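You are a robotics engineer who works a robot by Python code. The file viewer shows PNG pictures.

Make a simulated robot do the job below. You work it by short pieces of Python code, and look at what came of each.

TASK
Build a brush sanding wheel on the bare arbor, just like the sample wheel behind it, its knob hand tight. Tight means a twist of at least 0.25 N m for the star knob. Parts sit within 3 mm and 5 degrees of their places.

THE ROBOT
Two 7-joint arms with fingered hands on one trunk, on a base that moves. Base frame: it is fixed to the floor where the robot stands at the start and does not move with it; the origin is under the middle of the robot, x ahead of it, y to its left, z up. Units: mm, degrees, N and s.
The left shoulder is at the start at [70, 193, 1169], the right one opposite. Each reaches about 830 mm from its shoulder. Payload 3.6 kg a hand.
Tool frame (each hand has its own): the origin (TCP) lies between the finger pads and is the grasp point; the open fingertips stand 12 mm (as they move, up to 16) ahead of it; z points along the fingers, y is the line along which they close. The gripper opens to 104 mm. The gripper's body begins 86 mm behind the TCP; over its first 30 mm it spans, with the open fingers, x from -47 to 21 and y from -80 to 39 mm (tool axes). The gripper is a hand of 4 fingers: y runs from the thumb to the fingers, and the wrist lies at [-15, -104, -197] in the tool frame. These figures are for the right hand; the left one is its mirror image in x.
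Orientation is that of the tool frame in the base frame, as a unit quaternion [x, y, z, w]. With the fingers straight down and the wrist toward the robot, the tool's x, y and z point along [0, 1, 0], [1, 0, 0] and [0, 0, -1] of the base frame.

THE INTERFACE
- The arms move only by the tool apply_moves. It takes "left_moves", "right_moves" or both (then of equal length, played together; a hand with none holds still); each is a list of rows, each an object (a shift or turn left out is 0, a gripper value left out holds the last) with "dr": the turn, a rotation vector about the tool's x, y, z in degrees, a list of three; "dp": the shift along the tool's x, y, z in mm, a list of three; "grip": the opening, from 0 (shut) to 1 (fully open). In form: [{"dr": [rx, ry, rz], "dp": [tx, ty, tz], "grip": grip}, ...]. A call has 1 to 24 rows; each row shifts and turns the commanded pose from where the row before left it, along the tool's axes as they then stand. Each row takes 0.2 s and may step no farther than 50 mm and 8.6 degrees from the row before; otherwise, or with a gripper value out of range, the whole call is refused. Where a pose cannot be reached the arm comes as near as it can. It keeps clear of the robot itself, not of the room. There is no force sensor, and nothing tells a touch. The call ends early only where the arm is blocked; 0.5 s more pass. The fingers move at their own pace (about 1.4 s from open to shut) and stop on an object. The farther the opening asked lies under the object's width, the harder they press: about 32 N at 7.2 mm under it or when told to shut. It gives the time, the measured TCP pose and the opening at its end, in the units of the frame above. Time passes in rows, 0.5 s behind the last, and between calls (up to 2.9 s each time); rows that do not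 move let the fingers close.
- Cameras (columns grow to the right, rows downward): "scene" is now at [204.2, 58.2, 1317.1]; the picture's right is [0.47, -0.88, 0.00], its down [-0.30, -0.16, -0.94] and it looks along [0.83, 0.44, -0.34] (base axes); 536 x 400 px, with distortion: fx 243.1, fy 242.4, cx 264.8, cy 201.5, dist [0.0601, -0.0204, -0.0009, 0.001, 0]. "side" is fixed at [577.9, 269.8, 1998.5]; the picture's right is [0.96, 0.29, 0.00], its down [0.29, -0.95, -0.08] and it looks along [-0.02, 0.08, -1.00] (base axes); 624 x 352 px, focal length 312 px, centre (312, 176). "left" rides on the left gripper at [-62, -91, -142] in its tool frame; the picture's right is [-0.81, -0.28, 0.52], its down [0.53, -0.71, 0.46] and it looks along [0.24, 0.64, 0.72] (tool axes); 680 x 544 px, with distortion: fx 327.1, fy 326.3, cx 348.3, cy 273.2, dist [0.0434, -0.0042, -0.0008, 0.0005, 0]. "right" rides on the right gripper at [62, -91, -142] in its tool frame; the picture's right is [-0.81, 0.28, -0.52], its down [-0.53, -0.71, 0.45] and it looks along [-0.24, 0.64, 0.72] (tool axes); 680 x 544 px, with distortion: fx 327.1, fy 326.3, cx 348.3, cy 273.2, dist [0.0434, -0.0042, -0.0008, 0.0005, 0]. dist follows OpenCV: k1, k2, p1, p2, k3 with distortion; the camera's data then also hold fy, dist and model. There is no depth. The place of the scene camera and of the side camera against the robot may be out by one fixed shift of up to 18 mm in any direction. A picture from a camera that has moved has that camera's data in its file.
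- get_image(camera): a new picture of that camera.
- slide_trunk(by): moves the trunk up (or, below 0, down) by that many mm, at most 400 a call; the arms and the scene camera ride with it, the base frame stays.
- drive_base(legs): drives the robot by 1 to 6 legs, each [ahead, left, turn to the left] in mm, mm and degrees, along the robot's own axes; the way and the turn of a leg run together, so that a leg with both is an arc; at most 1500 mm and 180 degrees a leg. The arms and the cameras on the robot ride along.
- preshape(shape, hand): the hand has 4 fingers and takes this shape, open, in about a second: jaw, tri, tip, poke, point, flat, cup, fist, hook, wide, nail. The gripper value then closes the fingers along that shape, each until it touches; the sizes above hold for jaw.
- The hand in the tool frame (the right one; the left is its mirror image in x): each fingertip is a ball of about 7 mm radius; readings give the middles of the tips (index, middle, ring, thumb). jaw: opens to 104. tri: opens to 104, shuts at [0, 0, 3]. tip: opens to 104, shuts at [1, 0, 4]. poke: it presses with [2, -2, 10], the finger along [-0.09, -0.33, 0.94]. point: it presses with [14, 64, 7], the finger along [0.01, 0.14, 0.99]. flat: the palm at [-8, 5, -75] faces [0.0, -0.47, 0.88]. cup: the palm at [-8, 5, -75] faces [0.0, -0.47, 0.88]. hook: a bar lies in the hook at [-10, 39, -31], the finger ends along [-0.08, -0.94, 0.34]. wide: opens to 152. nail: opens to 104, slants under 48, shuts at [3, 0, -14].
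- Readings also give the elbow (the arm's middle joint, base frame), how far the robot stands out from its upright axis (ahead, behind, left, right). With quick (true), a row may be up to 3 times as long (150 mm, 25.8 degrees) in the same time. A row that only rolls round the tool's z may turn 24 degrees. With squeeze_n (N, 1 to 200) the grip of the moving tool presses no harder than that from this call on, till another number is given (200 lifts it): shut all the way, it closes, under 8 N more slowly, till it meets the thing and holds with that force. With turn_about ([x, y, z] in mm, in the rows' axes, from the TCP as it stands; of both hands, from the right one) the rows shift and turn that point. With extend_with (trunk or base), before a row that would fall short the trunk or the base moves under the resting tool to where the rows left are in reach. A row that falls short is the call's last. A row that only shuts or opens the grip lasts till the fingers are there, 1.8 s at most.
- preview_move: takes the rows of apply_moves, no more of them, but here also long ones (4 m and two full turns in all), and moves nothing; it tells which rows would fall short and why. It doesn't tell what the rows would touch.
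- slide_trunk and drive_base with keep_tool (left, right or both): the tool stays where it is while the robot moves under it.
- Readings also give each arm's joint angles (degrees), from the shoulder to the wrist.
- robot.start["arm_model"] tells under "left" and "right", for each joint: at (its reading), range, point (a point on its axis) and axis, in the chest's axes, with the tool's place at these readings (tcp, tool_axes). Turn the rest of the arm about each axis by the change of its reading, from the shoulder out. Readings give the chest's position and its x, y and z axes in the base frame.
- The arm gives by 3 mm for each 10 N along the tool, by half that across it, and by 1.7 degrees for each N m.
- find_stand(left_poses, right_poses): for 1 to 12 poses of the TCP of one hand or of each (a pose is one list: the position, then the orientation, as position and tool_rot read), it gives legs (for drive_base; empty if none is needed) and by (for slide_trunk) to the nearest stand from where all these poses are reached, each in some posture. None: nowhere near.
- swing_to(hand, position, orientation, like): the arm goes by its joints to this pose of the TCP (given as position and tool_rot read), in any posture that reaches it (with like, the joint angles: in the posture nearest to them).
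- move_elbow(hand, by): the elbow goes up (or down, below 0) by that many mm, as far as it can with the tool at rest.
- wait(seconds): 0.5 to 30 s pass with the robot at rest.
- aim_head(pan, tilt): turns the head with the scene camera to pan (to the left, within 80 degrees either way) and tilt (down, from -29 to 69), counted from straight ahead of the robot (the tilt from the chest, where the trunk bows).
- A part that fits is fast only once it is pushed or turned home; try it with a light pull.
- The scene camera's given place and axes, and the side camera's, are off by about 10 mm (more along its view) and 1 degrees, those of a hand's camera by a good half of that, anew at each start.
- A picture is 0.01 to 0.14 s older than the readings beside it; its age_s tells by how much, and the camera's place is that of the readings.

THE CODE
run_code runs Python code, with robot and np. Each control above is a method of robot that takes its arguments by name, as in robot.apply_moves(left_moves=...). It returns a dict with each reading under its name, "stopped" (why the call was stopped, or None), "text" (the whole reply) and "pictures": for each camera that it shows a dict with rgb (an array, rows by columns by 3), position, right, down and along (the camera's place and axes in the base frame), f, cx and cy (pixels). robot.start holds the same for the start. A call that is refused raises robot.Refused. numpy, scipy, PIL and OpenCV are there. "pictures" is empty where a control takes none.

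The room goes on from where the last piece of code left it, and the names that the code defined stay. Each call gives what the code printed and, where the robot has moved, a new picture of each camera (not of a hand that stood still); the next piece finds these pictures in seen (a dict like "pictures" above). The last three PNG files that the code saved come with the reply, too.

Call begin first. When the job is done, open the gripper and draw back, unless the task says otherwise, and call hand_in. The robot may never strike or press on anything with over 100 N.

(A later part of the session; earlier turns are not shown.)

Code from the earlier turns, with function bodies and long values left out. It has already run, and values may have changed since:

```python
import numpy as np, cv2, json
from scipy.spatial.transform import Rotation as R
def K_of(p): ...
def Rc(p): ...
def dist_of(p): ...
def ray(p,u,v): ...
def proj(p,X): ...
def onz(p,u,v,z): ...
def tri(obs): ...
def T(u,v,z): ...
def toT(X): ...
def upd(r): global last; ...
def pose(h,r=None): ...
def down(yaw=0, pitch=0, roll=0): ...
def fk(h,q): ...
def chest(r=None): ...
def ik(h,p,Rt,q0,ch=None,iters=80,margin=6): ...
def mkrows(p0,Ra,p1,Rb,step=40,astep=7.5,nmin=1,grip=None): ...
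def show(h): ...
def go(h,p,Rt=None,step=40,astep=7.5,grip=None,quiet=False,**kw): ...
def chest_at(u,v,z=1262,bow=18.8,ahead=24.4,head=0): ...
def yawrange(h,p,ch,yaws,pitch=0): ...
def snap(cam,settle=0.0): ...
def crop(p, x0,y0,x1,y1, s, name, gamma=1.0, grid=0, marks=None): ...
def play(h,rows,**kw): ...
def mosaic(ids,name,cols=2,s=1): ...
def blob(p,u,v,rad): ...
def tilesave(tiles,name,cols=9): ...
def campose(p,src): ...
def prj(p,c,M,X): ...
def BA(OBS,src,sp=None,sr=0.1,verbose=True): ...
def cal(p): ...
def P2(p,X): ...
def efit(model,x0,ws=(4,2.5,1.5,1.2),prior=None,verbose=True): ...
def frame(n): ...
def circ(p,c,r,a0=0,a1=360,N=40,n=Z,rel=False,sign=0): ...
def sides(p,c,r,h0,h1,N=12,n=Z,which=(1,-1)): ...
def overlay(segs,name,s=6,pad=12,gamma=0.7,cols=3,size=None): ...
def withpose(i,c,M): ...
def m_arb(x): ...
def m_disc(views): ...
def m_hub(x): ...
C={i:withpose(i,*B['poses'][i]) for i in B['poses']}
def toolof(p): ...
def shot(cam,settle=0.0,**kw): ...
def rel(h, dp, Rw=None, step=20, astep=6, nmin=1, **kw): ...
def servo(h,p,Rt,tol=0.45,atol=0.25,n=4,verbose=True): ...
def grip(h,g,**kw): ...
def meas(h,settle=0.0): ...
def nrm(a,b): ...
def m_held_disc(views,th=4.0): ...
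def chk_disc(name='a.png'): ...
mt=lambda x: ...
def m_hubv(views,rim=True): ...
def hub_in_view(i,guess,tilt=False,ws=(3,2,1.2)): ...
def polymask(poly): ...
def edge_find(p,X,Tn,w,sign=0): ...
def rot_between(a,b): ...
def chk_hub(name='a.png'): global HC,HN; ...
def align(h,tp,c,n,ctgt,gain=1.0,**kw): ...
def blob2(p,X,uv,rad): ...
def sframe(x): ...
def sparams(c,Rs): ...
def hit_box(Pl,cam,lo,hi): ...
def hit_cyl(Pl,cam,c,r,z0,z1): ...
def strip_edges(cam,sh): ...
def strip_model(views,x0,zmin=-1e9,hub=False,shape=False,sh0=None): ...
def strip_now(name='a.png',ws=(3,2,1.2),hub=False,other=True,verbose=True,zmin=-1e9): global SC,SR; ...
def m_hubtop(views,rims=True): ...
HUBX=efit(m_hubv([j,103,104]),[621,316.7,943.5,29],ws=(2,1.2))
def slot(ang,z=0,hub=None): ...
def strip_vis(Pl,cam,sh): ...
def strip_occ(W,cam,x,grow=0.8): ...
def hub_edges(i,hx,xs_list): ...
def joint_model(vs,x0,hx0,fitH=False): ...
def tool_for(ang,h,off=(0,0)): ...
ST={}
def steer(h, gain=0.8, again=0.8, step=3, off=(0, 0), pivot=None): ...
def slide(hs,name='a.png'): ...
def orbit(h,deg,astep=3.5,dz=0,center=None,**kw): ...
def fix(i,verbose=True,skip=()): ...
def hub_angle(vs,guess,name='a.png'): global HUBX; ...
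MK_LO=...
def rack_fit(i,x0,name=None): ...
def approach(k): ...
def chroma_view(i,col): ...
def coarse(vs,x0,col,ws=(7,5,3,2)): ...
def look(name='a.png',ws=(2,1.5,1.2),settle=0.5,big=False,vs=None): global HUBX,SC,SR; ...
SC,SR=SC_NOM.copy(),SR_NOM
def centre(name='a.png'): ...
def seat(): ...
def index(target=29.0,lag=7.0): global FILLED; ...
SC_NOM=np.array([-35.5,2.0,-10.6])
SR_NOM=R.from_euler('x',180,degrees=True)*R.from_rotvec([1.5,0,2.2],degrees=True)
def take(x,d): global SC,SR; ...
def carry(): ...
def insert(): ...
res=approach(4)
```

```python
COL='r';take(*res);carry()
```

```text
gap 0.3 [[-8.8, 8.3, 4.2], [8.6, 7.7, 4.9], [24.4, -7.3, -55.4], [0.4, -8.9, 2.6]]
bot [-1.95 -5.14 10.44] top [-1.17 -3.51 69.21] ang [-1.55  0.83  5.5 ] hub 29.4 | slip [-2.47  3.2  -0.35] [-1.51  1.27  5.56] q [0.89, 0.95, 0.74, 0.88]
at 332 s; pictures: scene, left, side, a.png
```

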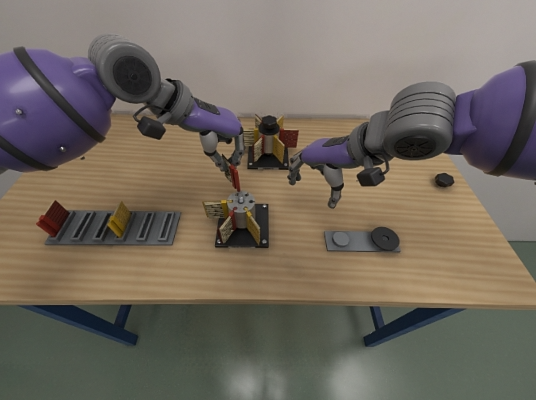

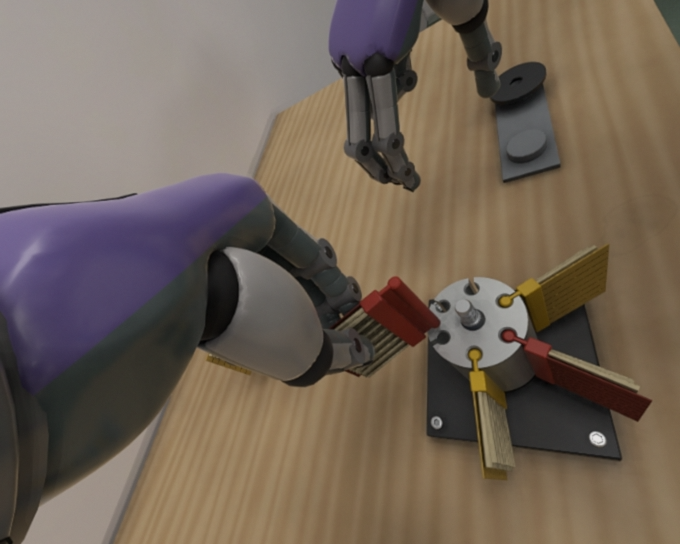

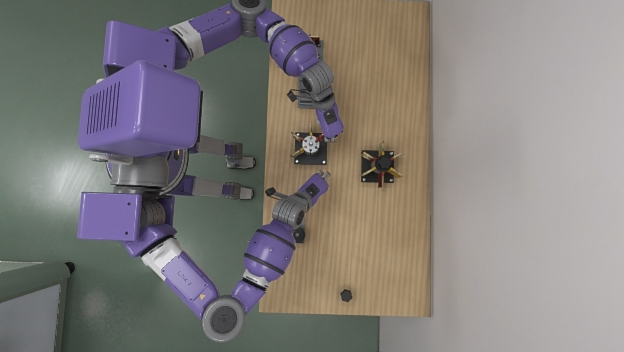

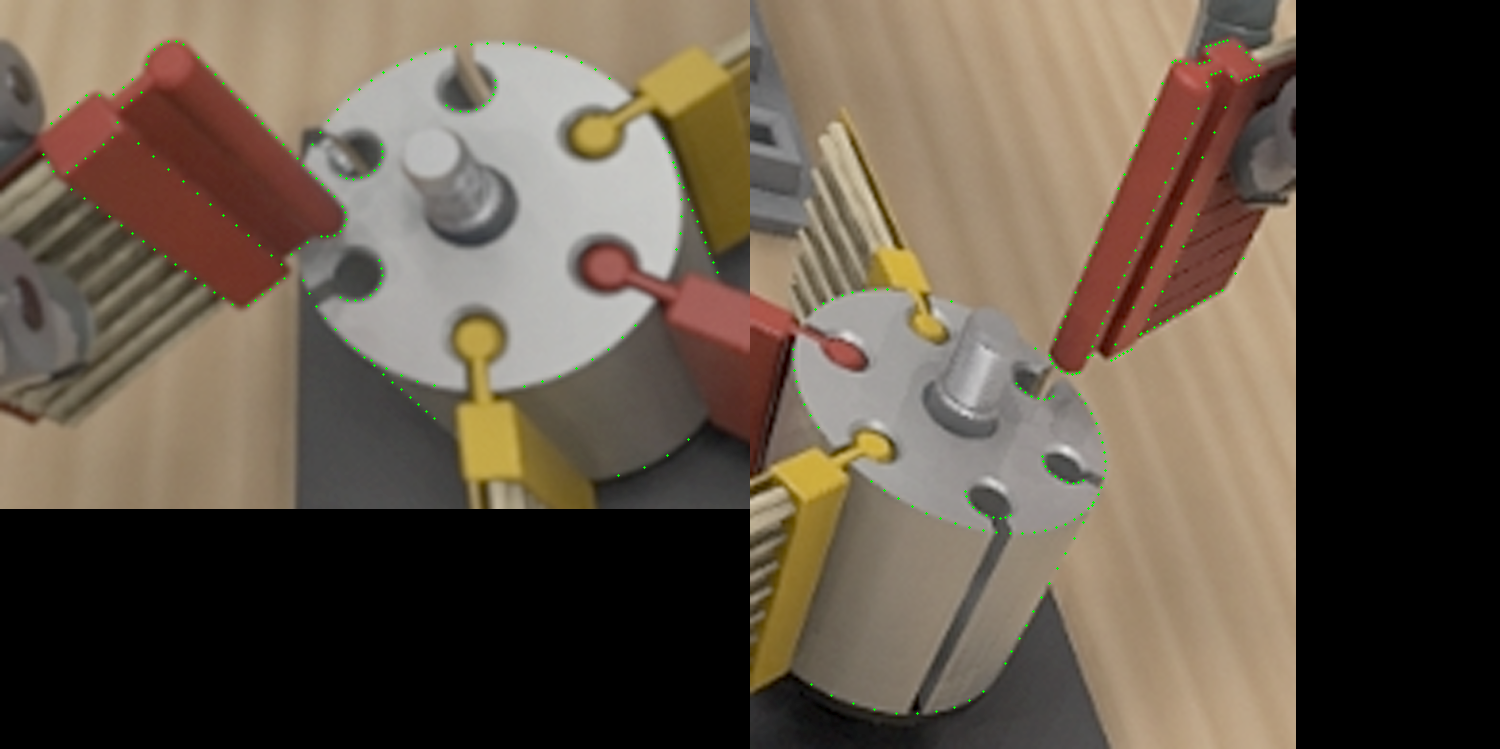

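```python
print(insert())
```

```text
bot [-0.73 -1.52  8.43] top [ 0.28 -1.06 67.22] ang [-0.45  0.98  0.45] hub 29.3 | slip [ 0.6  -0.04 -0.69] [-0.21  0.87  0.25] q [0.84, 0.95, 0.71, 0.87]
bot [-0.32  0.35  3.35] top [-0.21  0.06 62.15] ang [ 0.28  0.11 -1.08] hub 29.3 | slip [ 0.14 -0.48 -0.09] [ 0.15  0.07 -1.02] q [0.83, 0.94, 0.76, 0.88]
bot [0.06 2.54 3.69] top [ 0.68  2.39 62.48] ang [ 0.13  0.61 -3.46] hub 29.7 | slip [-0.31 -1.99 -0.45] [-0.05  0.28 -2.82] q [0.8, 0.95, 0.75, 0.88]
bot [-0.35  0.89  2.1 ] top [-0.35  0.6  60.9 ] ang [ 0.28  0.01 -1.63] hub 29.5 | slip [ 0.04 -0.12  0.22] [ 0.27 -0.03 -0.58] q [0.78, 0.93, 0.73, 0.89]
bot [0.13 1.14 3.1 ] top [ 0.18  0.85 61.9 ] ang [ 0.29  0.05 -0.51] hub 29.4 | slip [ 0.01 -0.01  0.  ] [-0.    0.04  0.05] q [0.83, 0.95, 0.74, 0.9]
bot [1.08 0.35 2.1 ] top [ 1.13  0.04 60.89] ang [ 0.3   0.05 -0.04] hub 29.4 | slip [0.01 0.08 0.08] [ 0.04 -0.01 -0.07] q [0.87, 0.95, 0.78, 0.89]
bot [-0.   -0.01  1.94] top [-0.06  0.07 60.74] ang [-0.08 -0.06 -0.17] hub 29.5 | slip [-0.01 -0.08 -0.05] [ 0.02  0.   -0.05] q [0.84, 0.93, 0.75, 0.89]
bot [ 0.18 -0.14 -2.74] top [ 1.18 -1.12 56.04] ang [ 0.94  0.98 -1.29] hub 30.3 | slip [ 1.92  0.49 -0.35] [ 1.11  0.89 -0.25] q [0.86, 0.96, 0.7, 0.89]
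did not enter
False
at 342 s; pictures: scene, left, side, a.png
```

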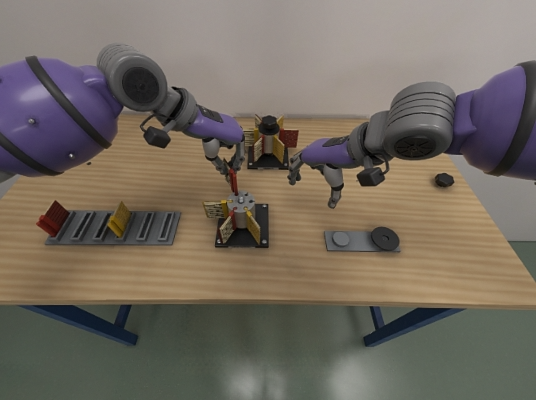

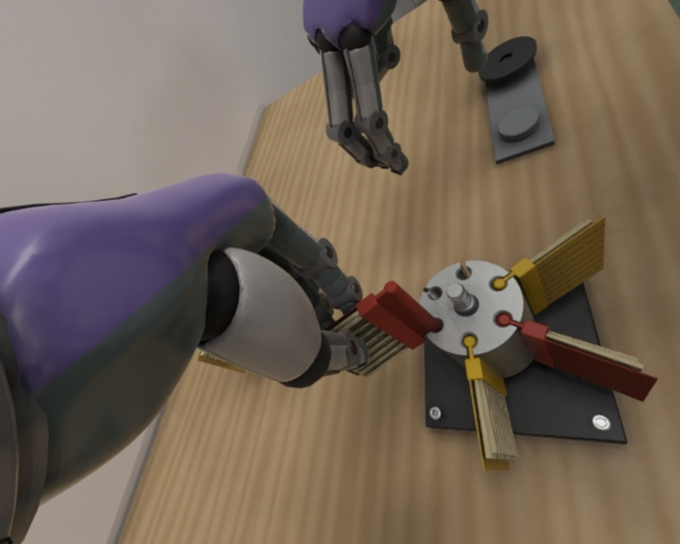

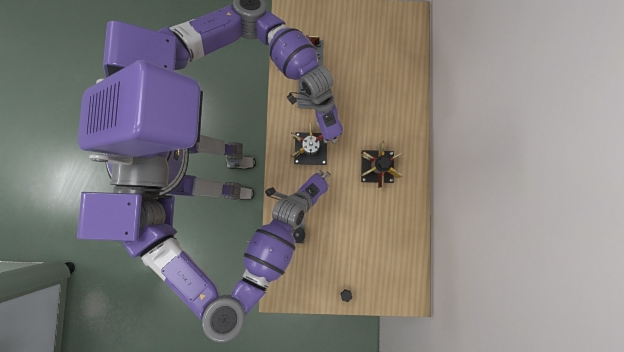

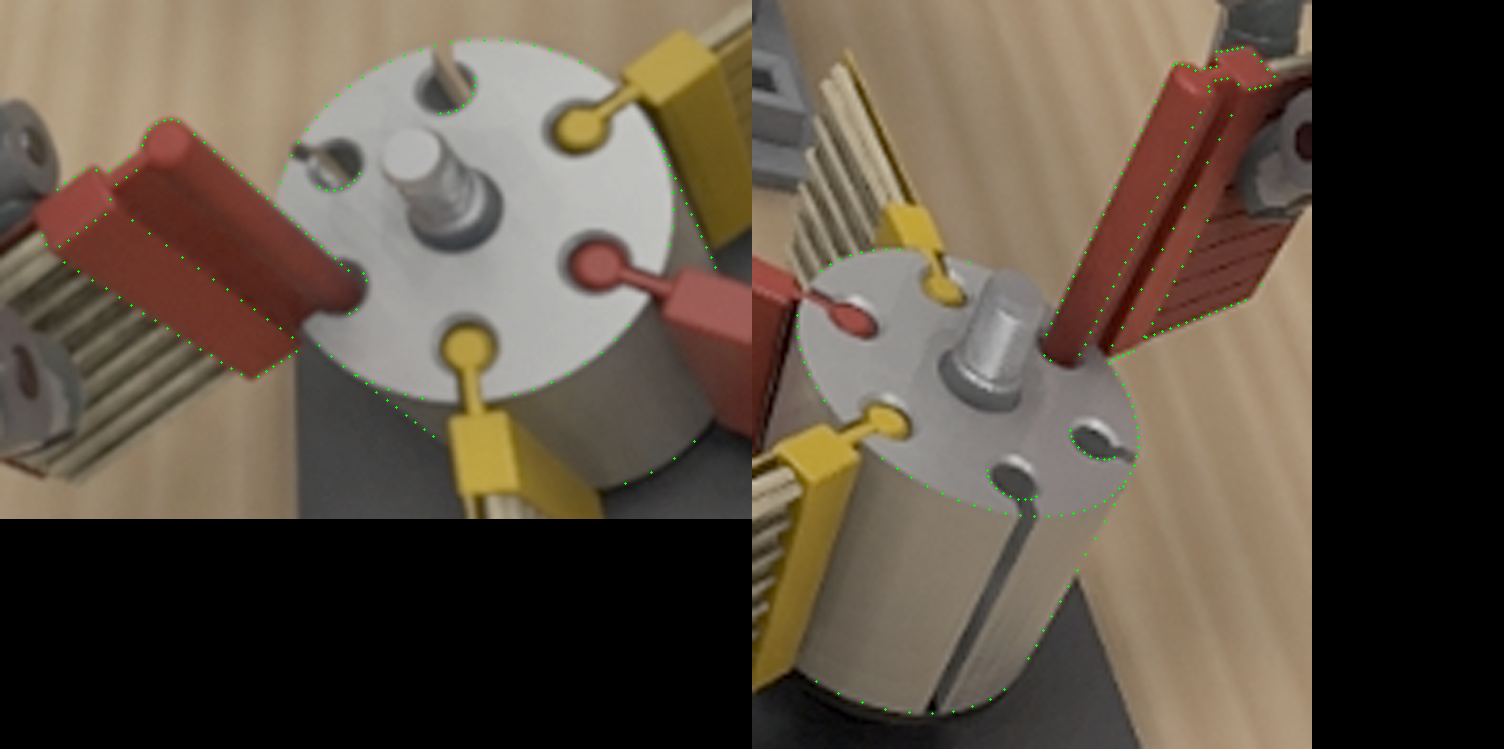

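```python
print(seat())
```

```text
bot [ 0.06 -0.14 -7.61] top [ 1.24 -0.73 51.17] ang [ 0.57  1.16 -1.24] hub 30.4 | slip [ 0.45 -0.13 -0.39] [-0.    0.6  -0.44] q [0.72, 0.92, 0.75, 0.89]
bot [ -0.17  -0.02 -20.44] top [ 0.77 -0.36 38.35] ang [ 0.31  0.92 -1.97] hub 30.5 | slip [-0.11 -1.07 -0.4 ] [-0.16  0.01 -1.23] q [0.71, 0.91, 0.78, 0.9]
bot [ -0.49   0.02 -33.15] top [-0.52 -0.   25.65] ang [ 0.03 -0.03 -1.11] hub 30.3 | slip [-0.62  0.06  0.56] [ 0.08 -0.34  0.17] q [0.76, 0.94, 0.78, 0.88]
bot [ -1.16  -0.26 -40.9 ] top [ 0.82  0.02 17.87] ang [-0.3   1.92 -1.16] hub 30.9 | slip [ 0.76 -0.29 -1.37] [-0.74  2.16  0.13] q [0.74, 0.95, 0.79, 0.87]
check: stuck or slipped
False
at 348 s; pictures: scene, left, side, a.png
```

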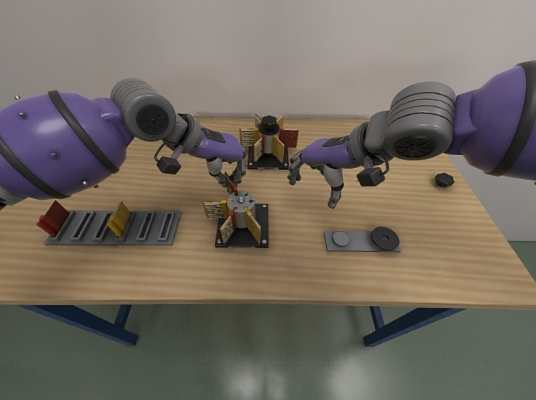

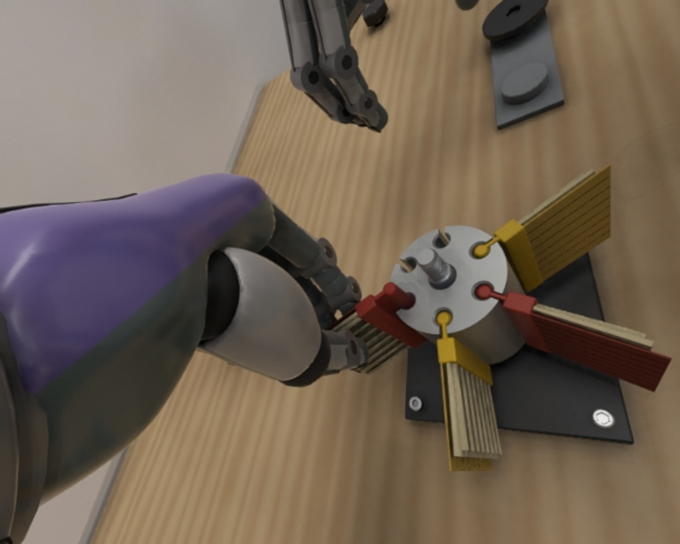

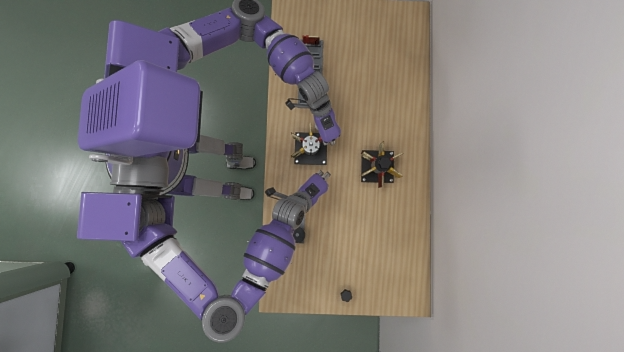

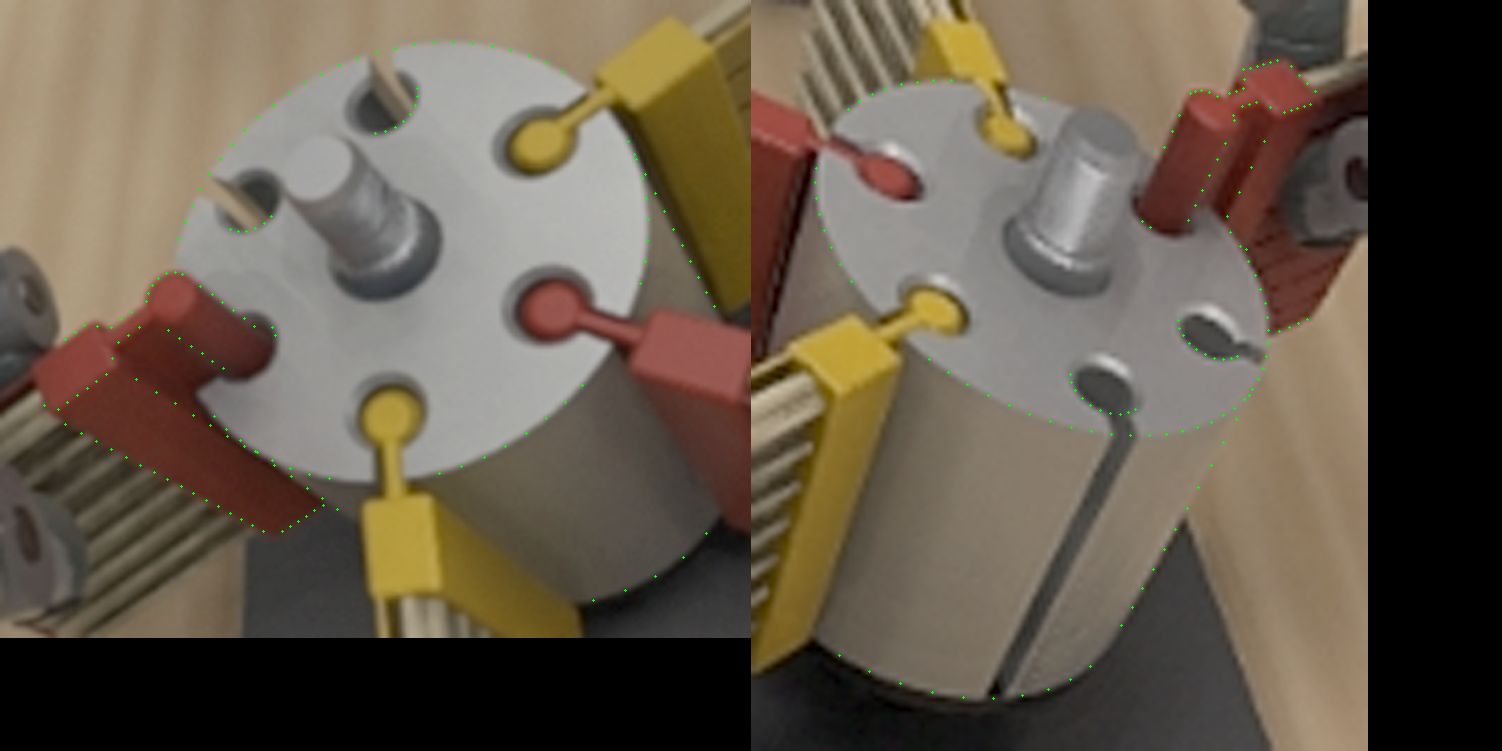

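```python
steer(ST['b'][2]-0.5,0.5,0.9);look()
def seat(hs=(-9,-20,-32,-44,-54)):
    if not slide([h for h in hs if h<ST['b'][2]-2]): return False
    rel('left',[0,0,-(ST['t'][2]+1.8)],step=1.3)
    look('a.png')
    if ST['t'][2]>0.5: print('not home');return False
    grip('left',0.12)
    i=shot('left',0.5,verbose=False);C[i]['mask']=MK_LO;j=shot('right',verbose=False)
    x0=np.r_[toT(slot(HUBX[3],-1)),HUBX[3]+1,0,0]
    m=joint_model([i,j],x0,HUBX);xx=efit(m,np.r_[x0,HUBX[3],np.zeros(6)],ws=(2,1.5,1.2),prior=[3,3,3,2,2,2,3]+[0.3]*6,verbose=False);overlay(m(xx),'b.png',size=750)
    HUBX[3]=xx[6];e=xx[:3]-toT(slot(xx[6]));print('seated: top offset',e,'yaw %.1f'%(xx[3]-xx[6]),'hub %.1f'%xx[6])
    return e[2]<0.3
print(seat((-48,-55)))
```

```text
bot [  0.11  -0.28 -42.25] top [ 0.05  0.06 16.54] ang [-0.33 -0.06 -0.24] hub 30.7 | slip [ 0.08 -0.41  0.2 ] [ 0.07 -0.28 -0.73] q [0.75, 0.91, 0.76, 0.89]
bot [ -0.03  -0.38 -48.35] top [-0.11 -0.22 10.45] ang [-0.16 -0.08 -0.19] hub 30.7 | slip [0.04 0.1  0.15] [ 0.25 -0.06  0.13] q [0.76, 0.92, 0.79, 0.9]
bot [  0.02  -0.48 -54.87] top [0.2  0.13 3.93] ang [-0.6   0.18 -0.05] hub 30.9 | slip [ 0.16  0.07 -0.15] [-0.38  0.31  0.36] q [0.76, 0.93, 0.76, 0.91]
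bot [ -1.91   2.22 -59.32] top [-0.01  0.17 -0.59] ang [2.   1.85 0.37] hub 30.8 | slip [-0.09 -0.07 -0.85] [2.2  1.5  0.26] q [0.85, 0.92, 0.71, 0.92]
  gap 14.2 [[-8.5, 14.0, 4.0], [8.8, 14.2, 3.6], [24.2, -7.1, -55.5], [-0.1, -13.2, 2.4]]
seated: top offset [-0.19 -0.26 -0.73] yaw 0.9 hub 30.9
True
at 356 s; pictures: scene, left, side, a.png, b.png
```

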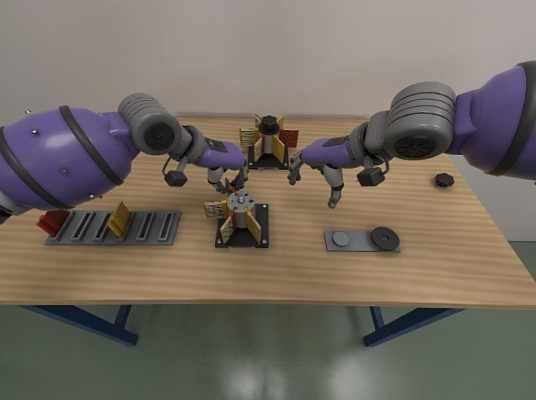

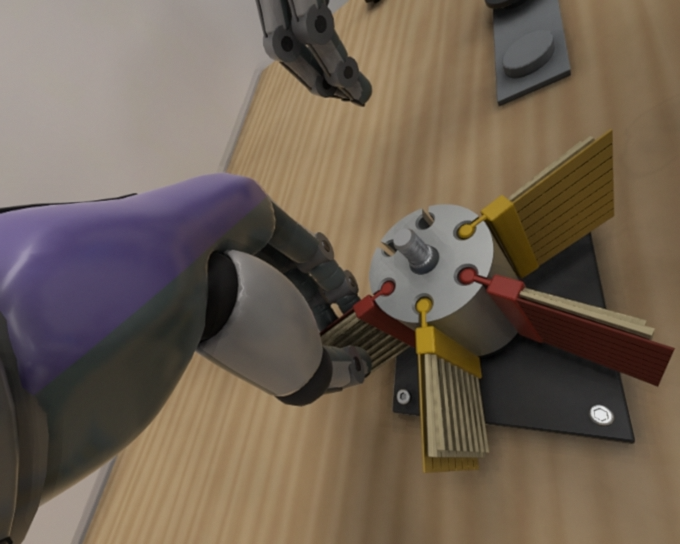

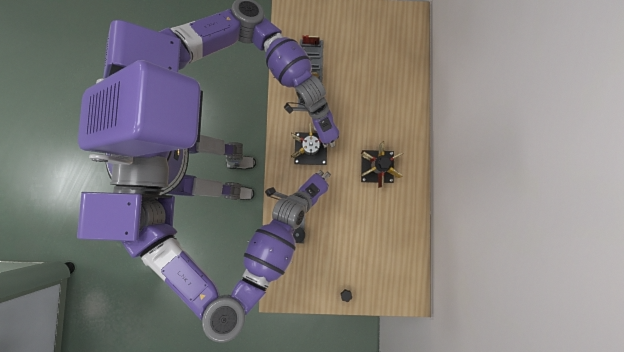

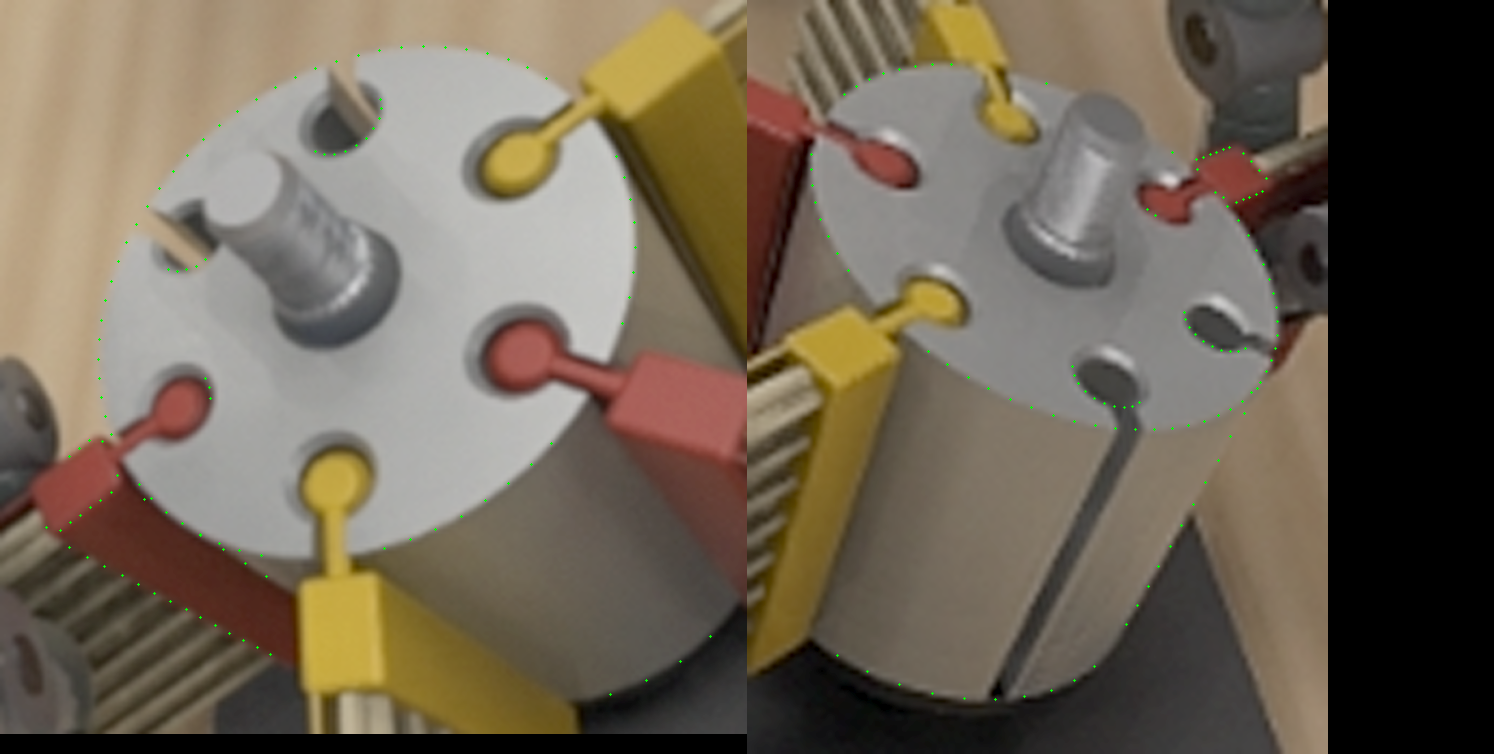

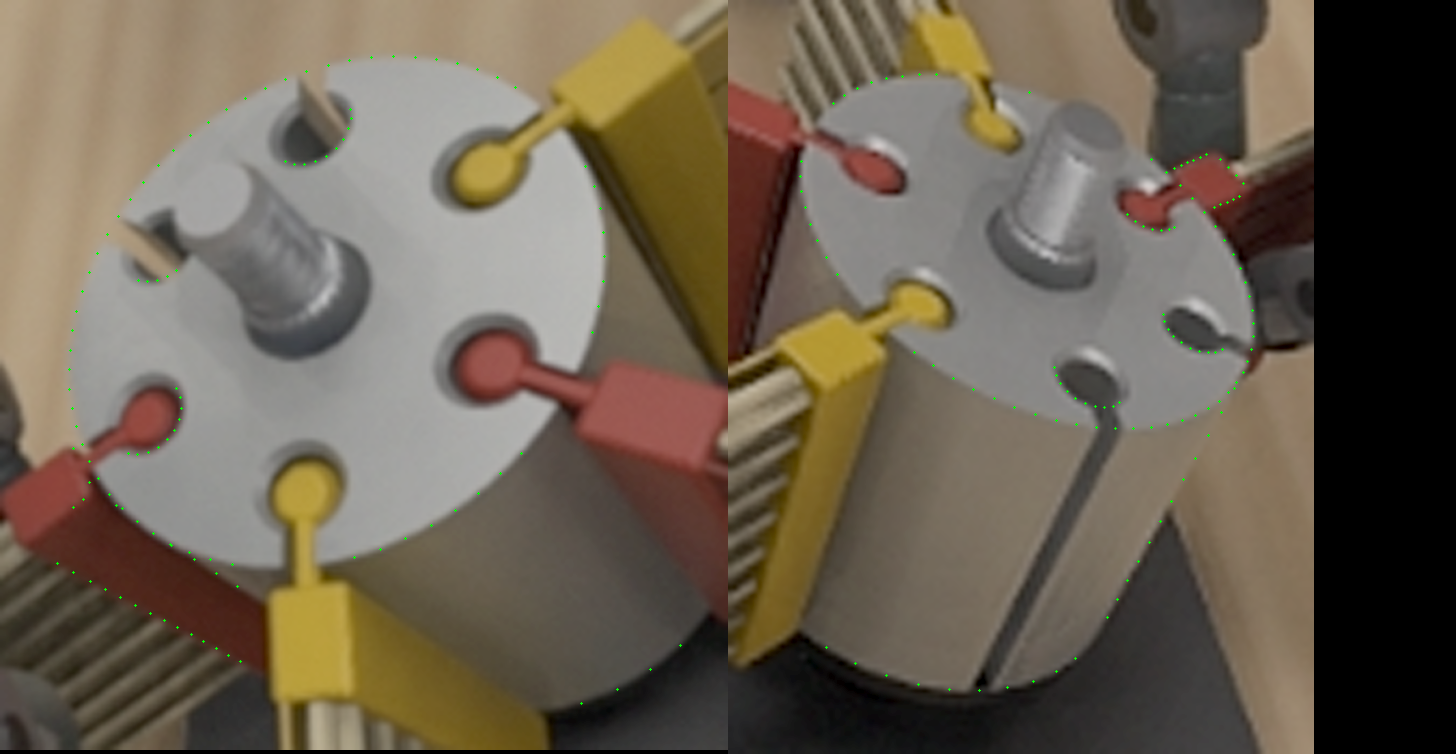

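```python
index(29,8.0)
res=approach(2)
```

```text
gap 19.8 [[-9.1, 17.6, 3.3], [8.9, 17.6, 4.5], [24.0, -6.9, -55.1], [0.9, -16.5, 2.7]]
hub angle 30.0 score 1.86 [-0.45 -0.38  0.34  0.02 -0.33  0.13]
strip [579.52 581.7  911.82   2.28  -0.35  -1.64] to go [  0.87  -0.64 -33.53]
strip [578.62 583.39 914.3    1.87  -0.04  -0.55] to go [ -0.15   0.9  -17.51]
strip [578.79 583.07 914.26   1.57  -0.03  -1.16] to go [-0.86  1.61  0.73]
left T [615.68 581.55 901.7 ] yaw -90.0 z [0.0, 0.002, -1.0] gap 20.2 q [60.0, 59.9, -46.7, 78.1, 105.6, -79.5, -85.0] t 371.8
at 372 s; pictures: scene, left, side, b.png, a.png
```

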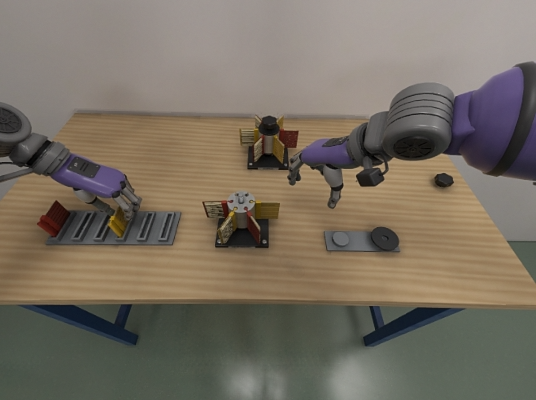

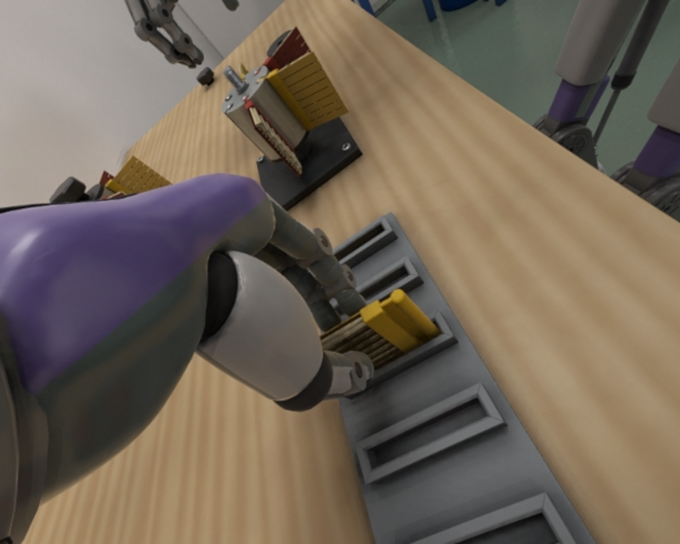

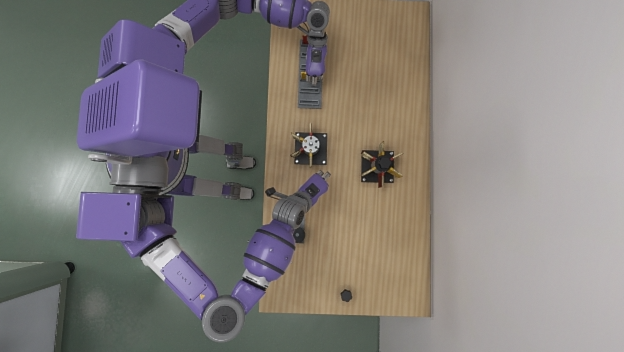

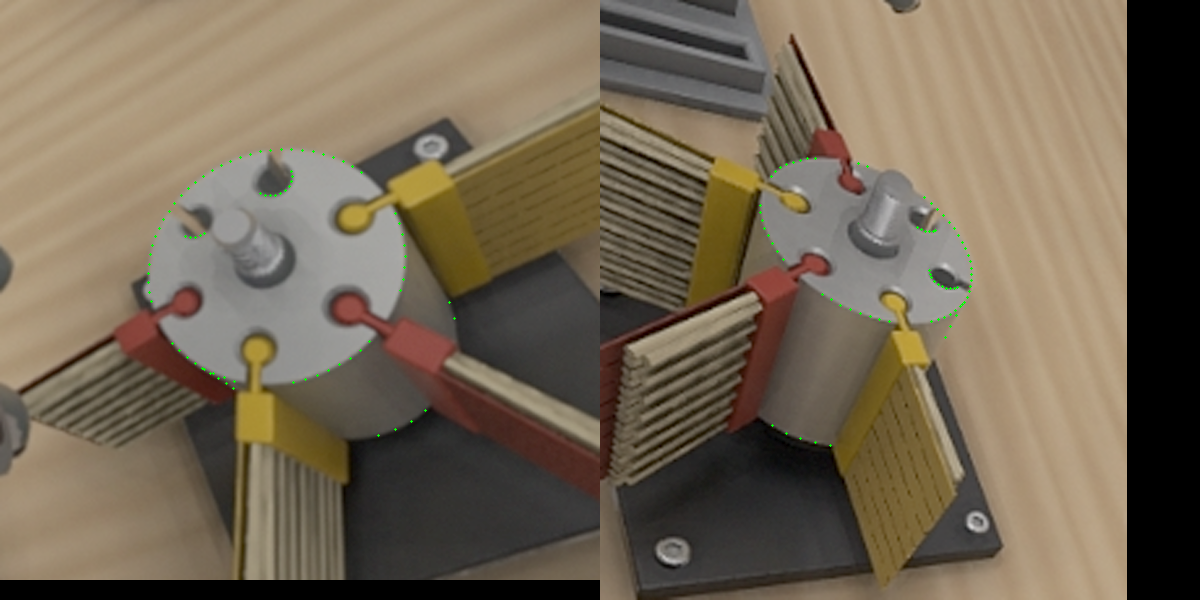

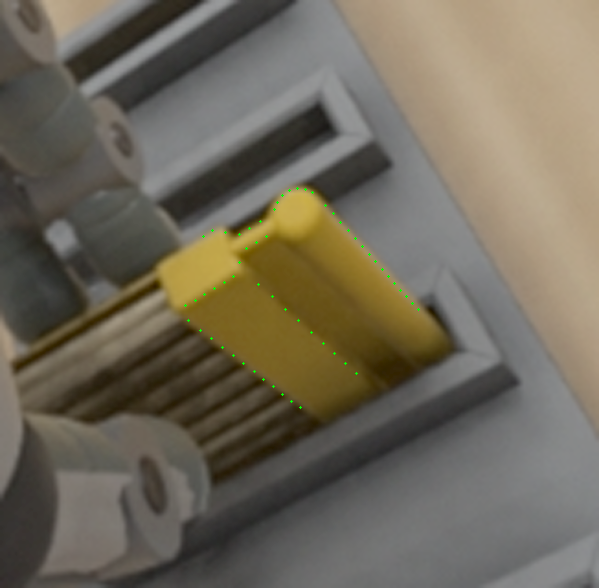

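```python
COL='y';take(*res);carry()
```

```text
gap 4.1 [[-8.7, 6.9, 3.8], [8.4, 6.0, 4.3], [24.4, -6.9, -56.3], [-1.2, -11.7, 3.0]]
bot [-2.06 -1.16 14.1 ] top [-0.39  0.81 72.85] ang [-1.94  1.6  -1.53] hub 29.7 | slip [ 0.75 -3.68 -2.03] [-1.95  2.26 -1.97] q [0.71, 0.94, 0.7, 0.9]
at 382 s; pictures: scene, left, side, a.png
```

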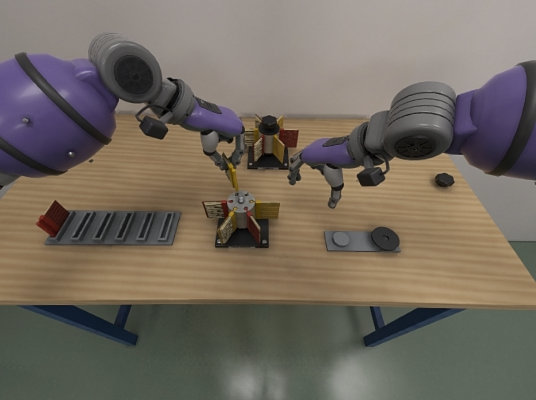

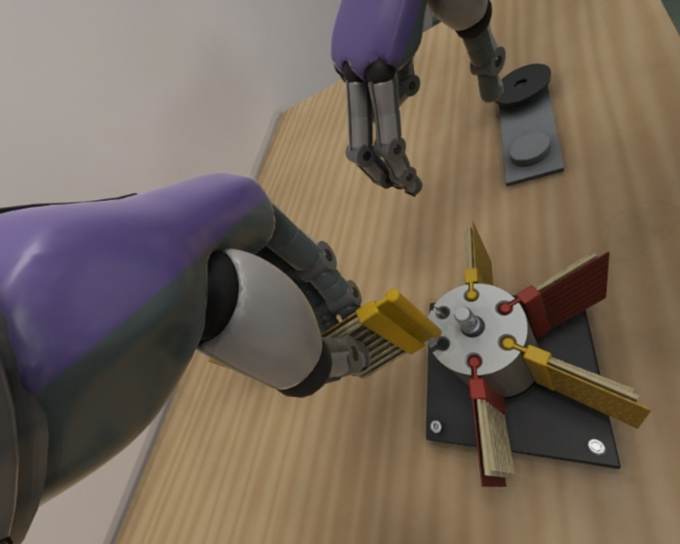

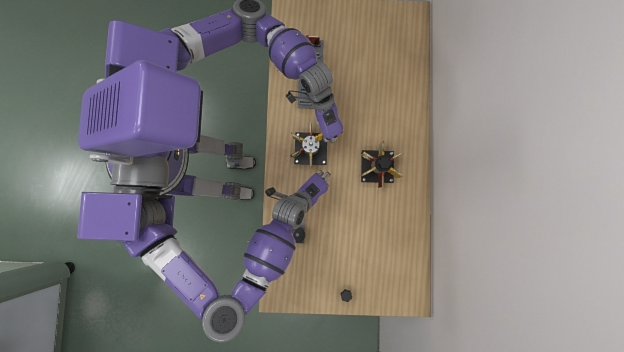

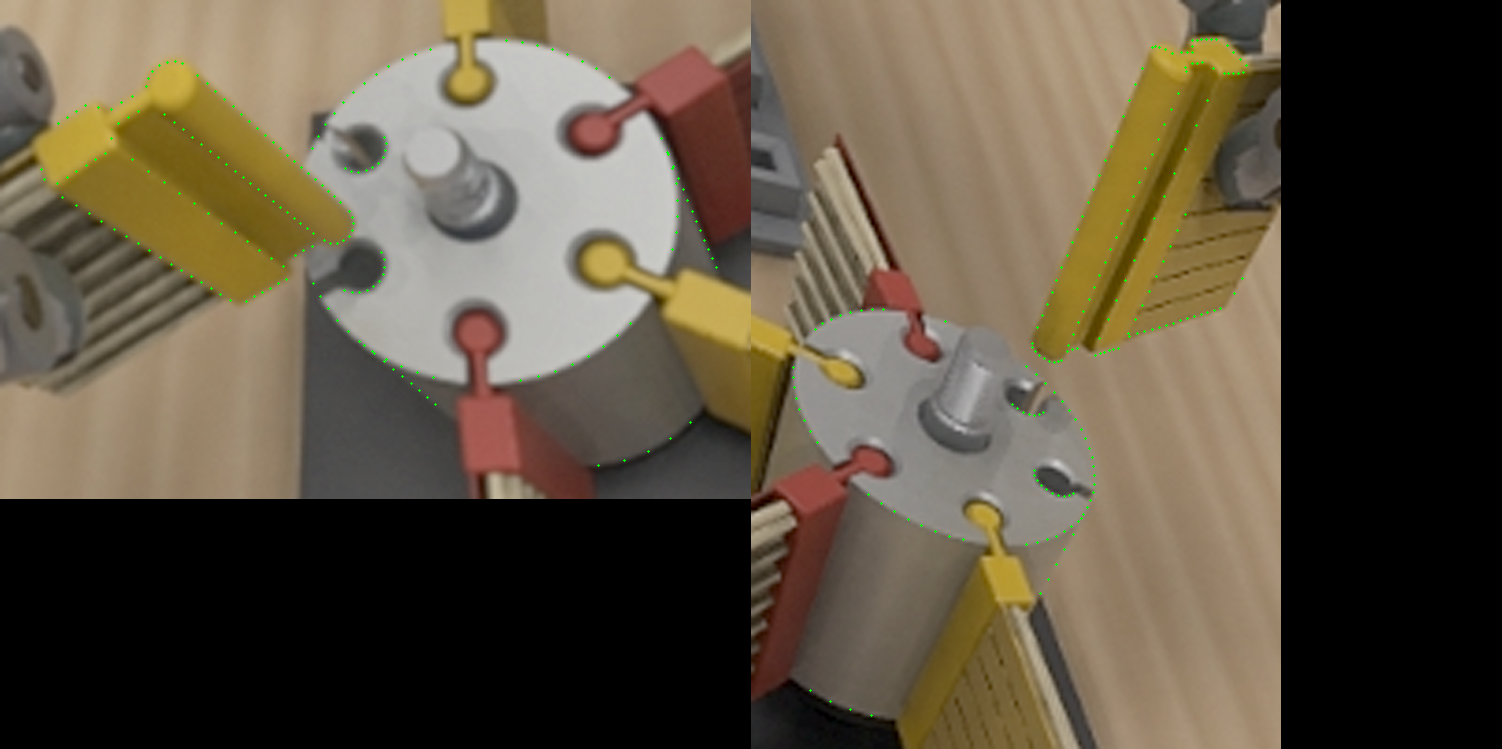

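```python
print(insert())
```

```text
bot [1.13 1.71 6.49] top [ 0.44  0.69 65.28] ang [ 1.   -0.67 -0.59] hub 30.0 | slip [-0.42  0.27  1.33] [ 1.02 -1.29 -0.15] q [0.7, 0.92, 0.73, 0.89]
bot [-1.38 -0.67  1.41] top [-2.3  -0.85 60.2 ] ang [ 0.16 -0.91  2.38] hub 30.1 | slip [-0.98  1.3   0.22] [-0.05 -0.59  2.62] q [0.82, 0.93, 0.67, 0.86]
bot [-0.13  0.34  2.44] top [-0.85  0.53 61.24] ang [-0.18 -0.7   0.71] hub 29.9 | slip [-0.23 -0.07  0.08] [ 0.05 -0.3  -0.29] q [0.85, 0.95, 0.74, 0.88]
bot [-1.   -0.39 -1.95] top [-0.75 -0.4  56.85] ang [0.01 0.24 1.  ] hub 30.1 | slip [ 0.55  0.25 -0.38] [0.1  0.67 0.54] q [0.89, 0.9, 0.69, 0.85]
bot [-0.39 -0.61 -8.63] top [-1.25 -0.76 50.16] ang [ 0.13 -0.84  1.92] hub 30.1 | slip [-0.17  0.74  0.49] [ 0.06 -0.82  1.2 ] q [0.84, 0.9, 0.73, 0.91]
bot [  0.11  -0.43 -21.07] top [ 0.23  0.05 37.72] ang [-0.46  0.13  1.95] hub 30.4 | slip [ 0.18  0.6  -0.54] [-0.56  0.75  1.24] q [0.78, 0.93, 0.79, 0.93]
bot [ -0.21  -0.24 -31.98] top [ 0.2  -0.02 26.82] ang [-0.21  0.41  1.84] hub 29.7 | slip [ 0.08 -0.25 -0.16] [ 0.32  0.37 -0.28] q [0.76, 0.91, 0.83, 0.91]
bot [ -1.37   0.3  -41.76] top [ 0.76 -0.06 17.  ] ang [0.35 2.07 0.1 ] hub 29.7 | slip [ 0.2  -0.72 -0.95] [ 0.11  1.68 -1.14] q [0.75, 0.96, 0.89, 0.93]
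bot [  0.62  -0.13 -55.83] top [-0.33 -0.49  2.96] ang [ 0.35 -0.93  0.9 ] hub 29.5 | slip [-0.15  0.56  1.31] [ 0.19 -2.43  1.1 ] q [0.68, 0.97, 0.97, 0.94]
check: stuck or slipped
False
at 397 s; pictures: scene, left, side, a.png
```

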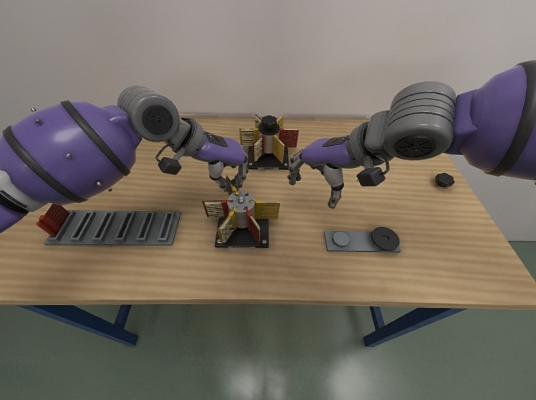

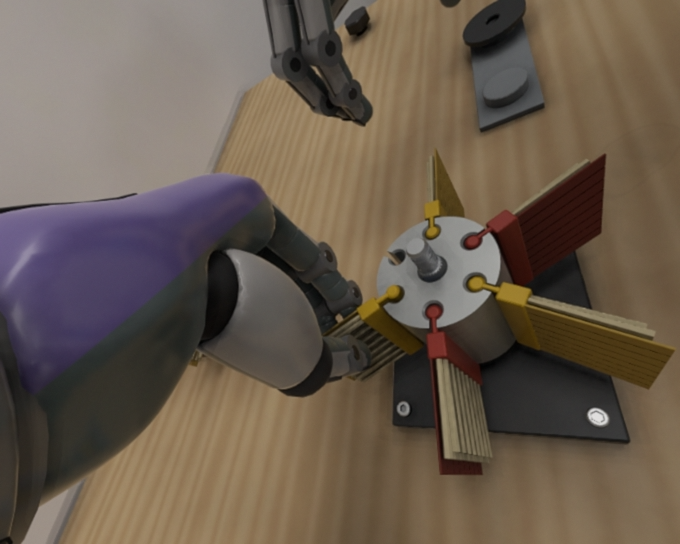

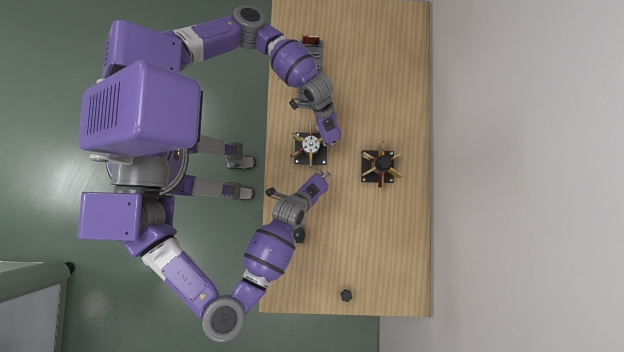

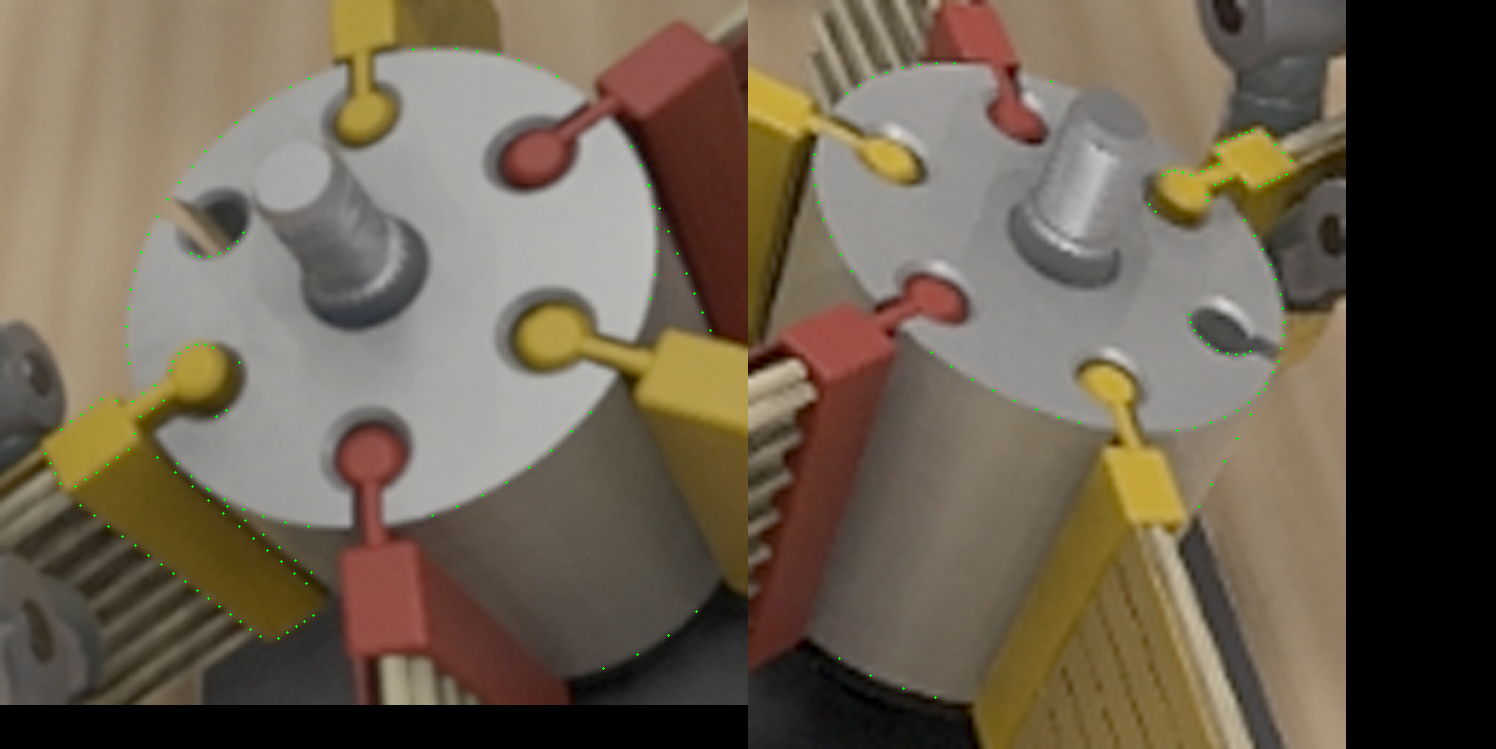

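```python
ok=seat(());print(ok)
if ok:
    index(29.5,8.0)
    res=approach(5)
```

```text
bot [  0.72  -0.49 -59.9 ] top [ 0.28 -0.4  -1.1 ] ang [-0.1  -0.43  1.33] hub 29.6 | slip [ 0.09 -0.27 -0.55] [-0.48  0.38  0.53] q [0.72, 0.96, 0.94, 0.96]
  gap 12.6 [[-9.5, 13.1, 4.6], [9.1, 12.8, 4.1], [25.2, -7.3, -57.2], [0.3, -14.9, 3.6]]
seated: top offset [ 0.21 -0.13 -0.85] yaw -0.0 hub 29.8
True
  gap 17.7 [[-8.7, 16.9, 3.5], [9.2, 17.2, 4.5], [25.1, -6.6, -56.0], [0.0, -18.1, 2.5]]
hub angle 24.9 score 1.87 [-0.26 -0.54  0.21  0.   -0.54  0.22]
strip [578.88 720.18 911.08   1.07   0.07  -0.14] to go [ -1.38  -1.23 -32.05]
strip [577.84 719.42 912.98   1.05   0.07  -0.11] to go [ -1.14  -0.96 -19.32]
strip [576.86 721.01 914.03   0.49  -0.06  -1.28] to go [0.65 1.24 1.29]
left T [611.85 720.28 903.3 ] yaw -90.1 z [0.003, -0.005, -1.0] gap 17.9 q [66.6, 55.4, -38.1, 43.2, 98.5, -97.5, -111.1] t 416.7
at 417 s; pictures: scene, left, side, b.png, a.png
```

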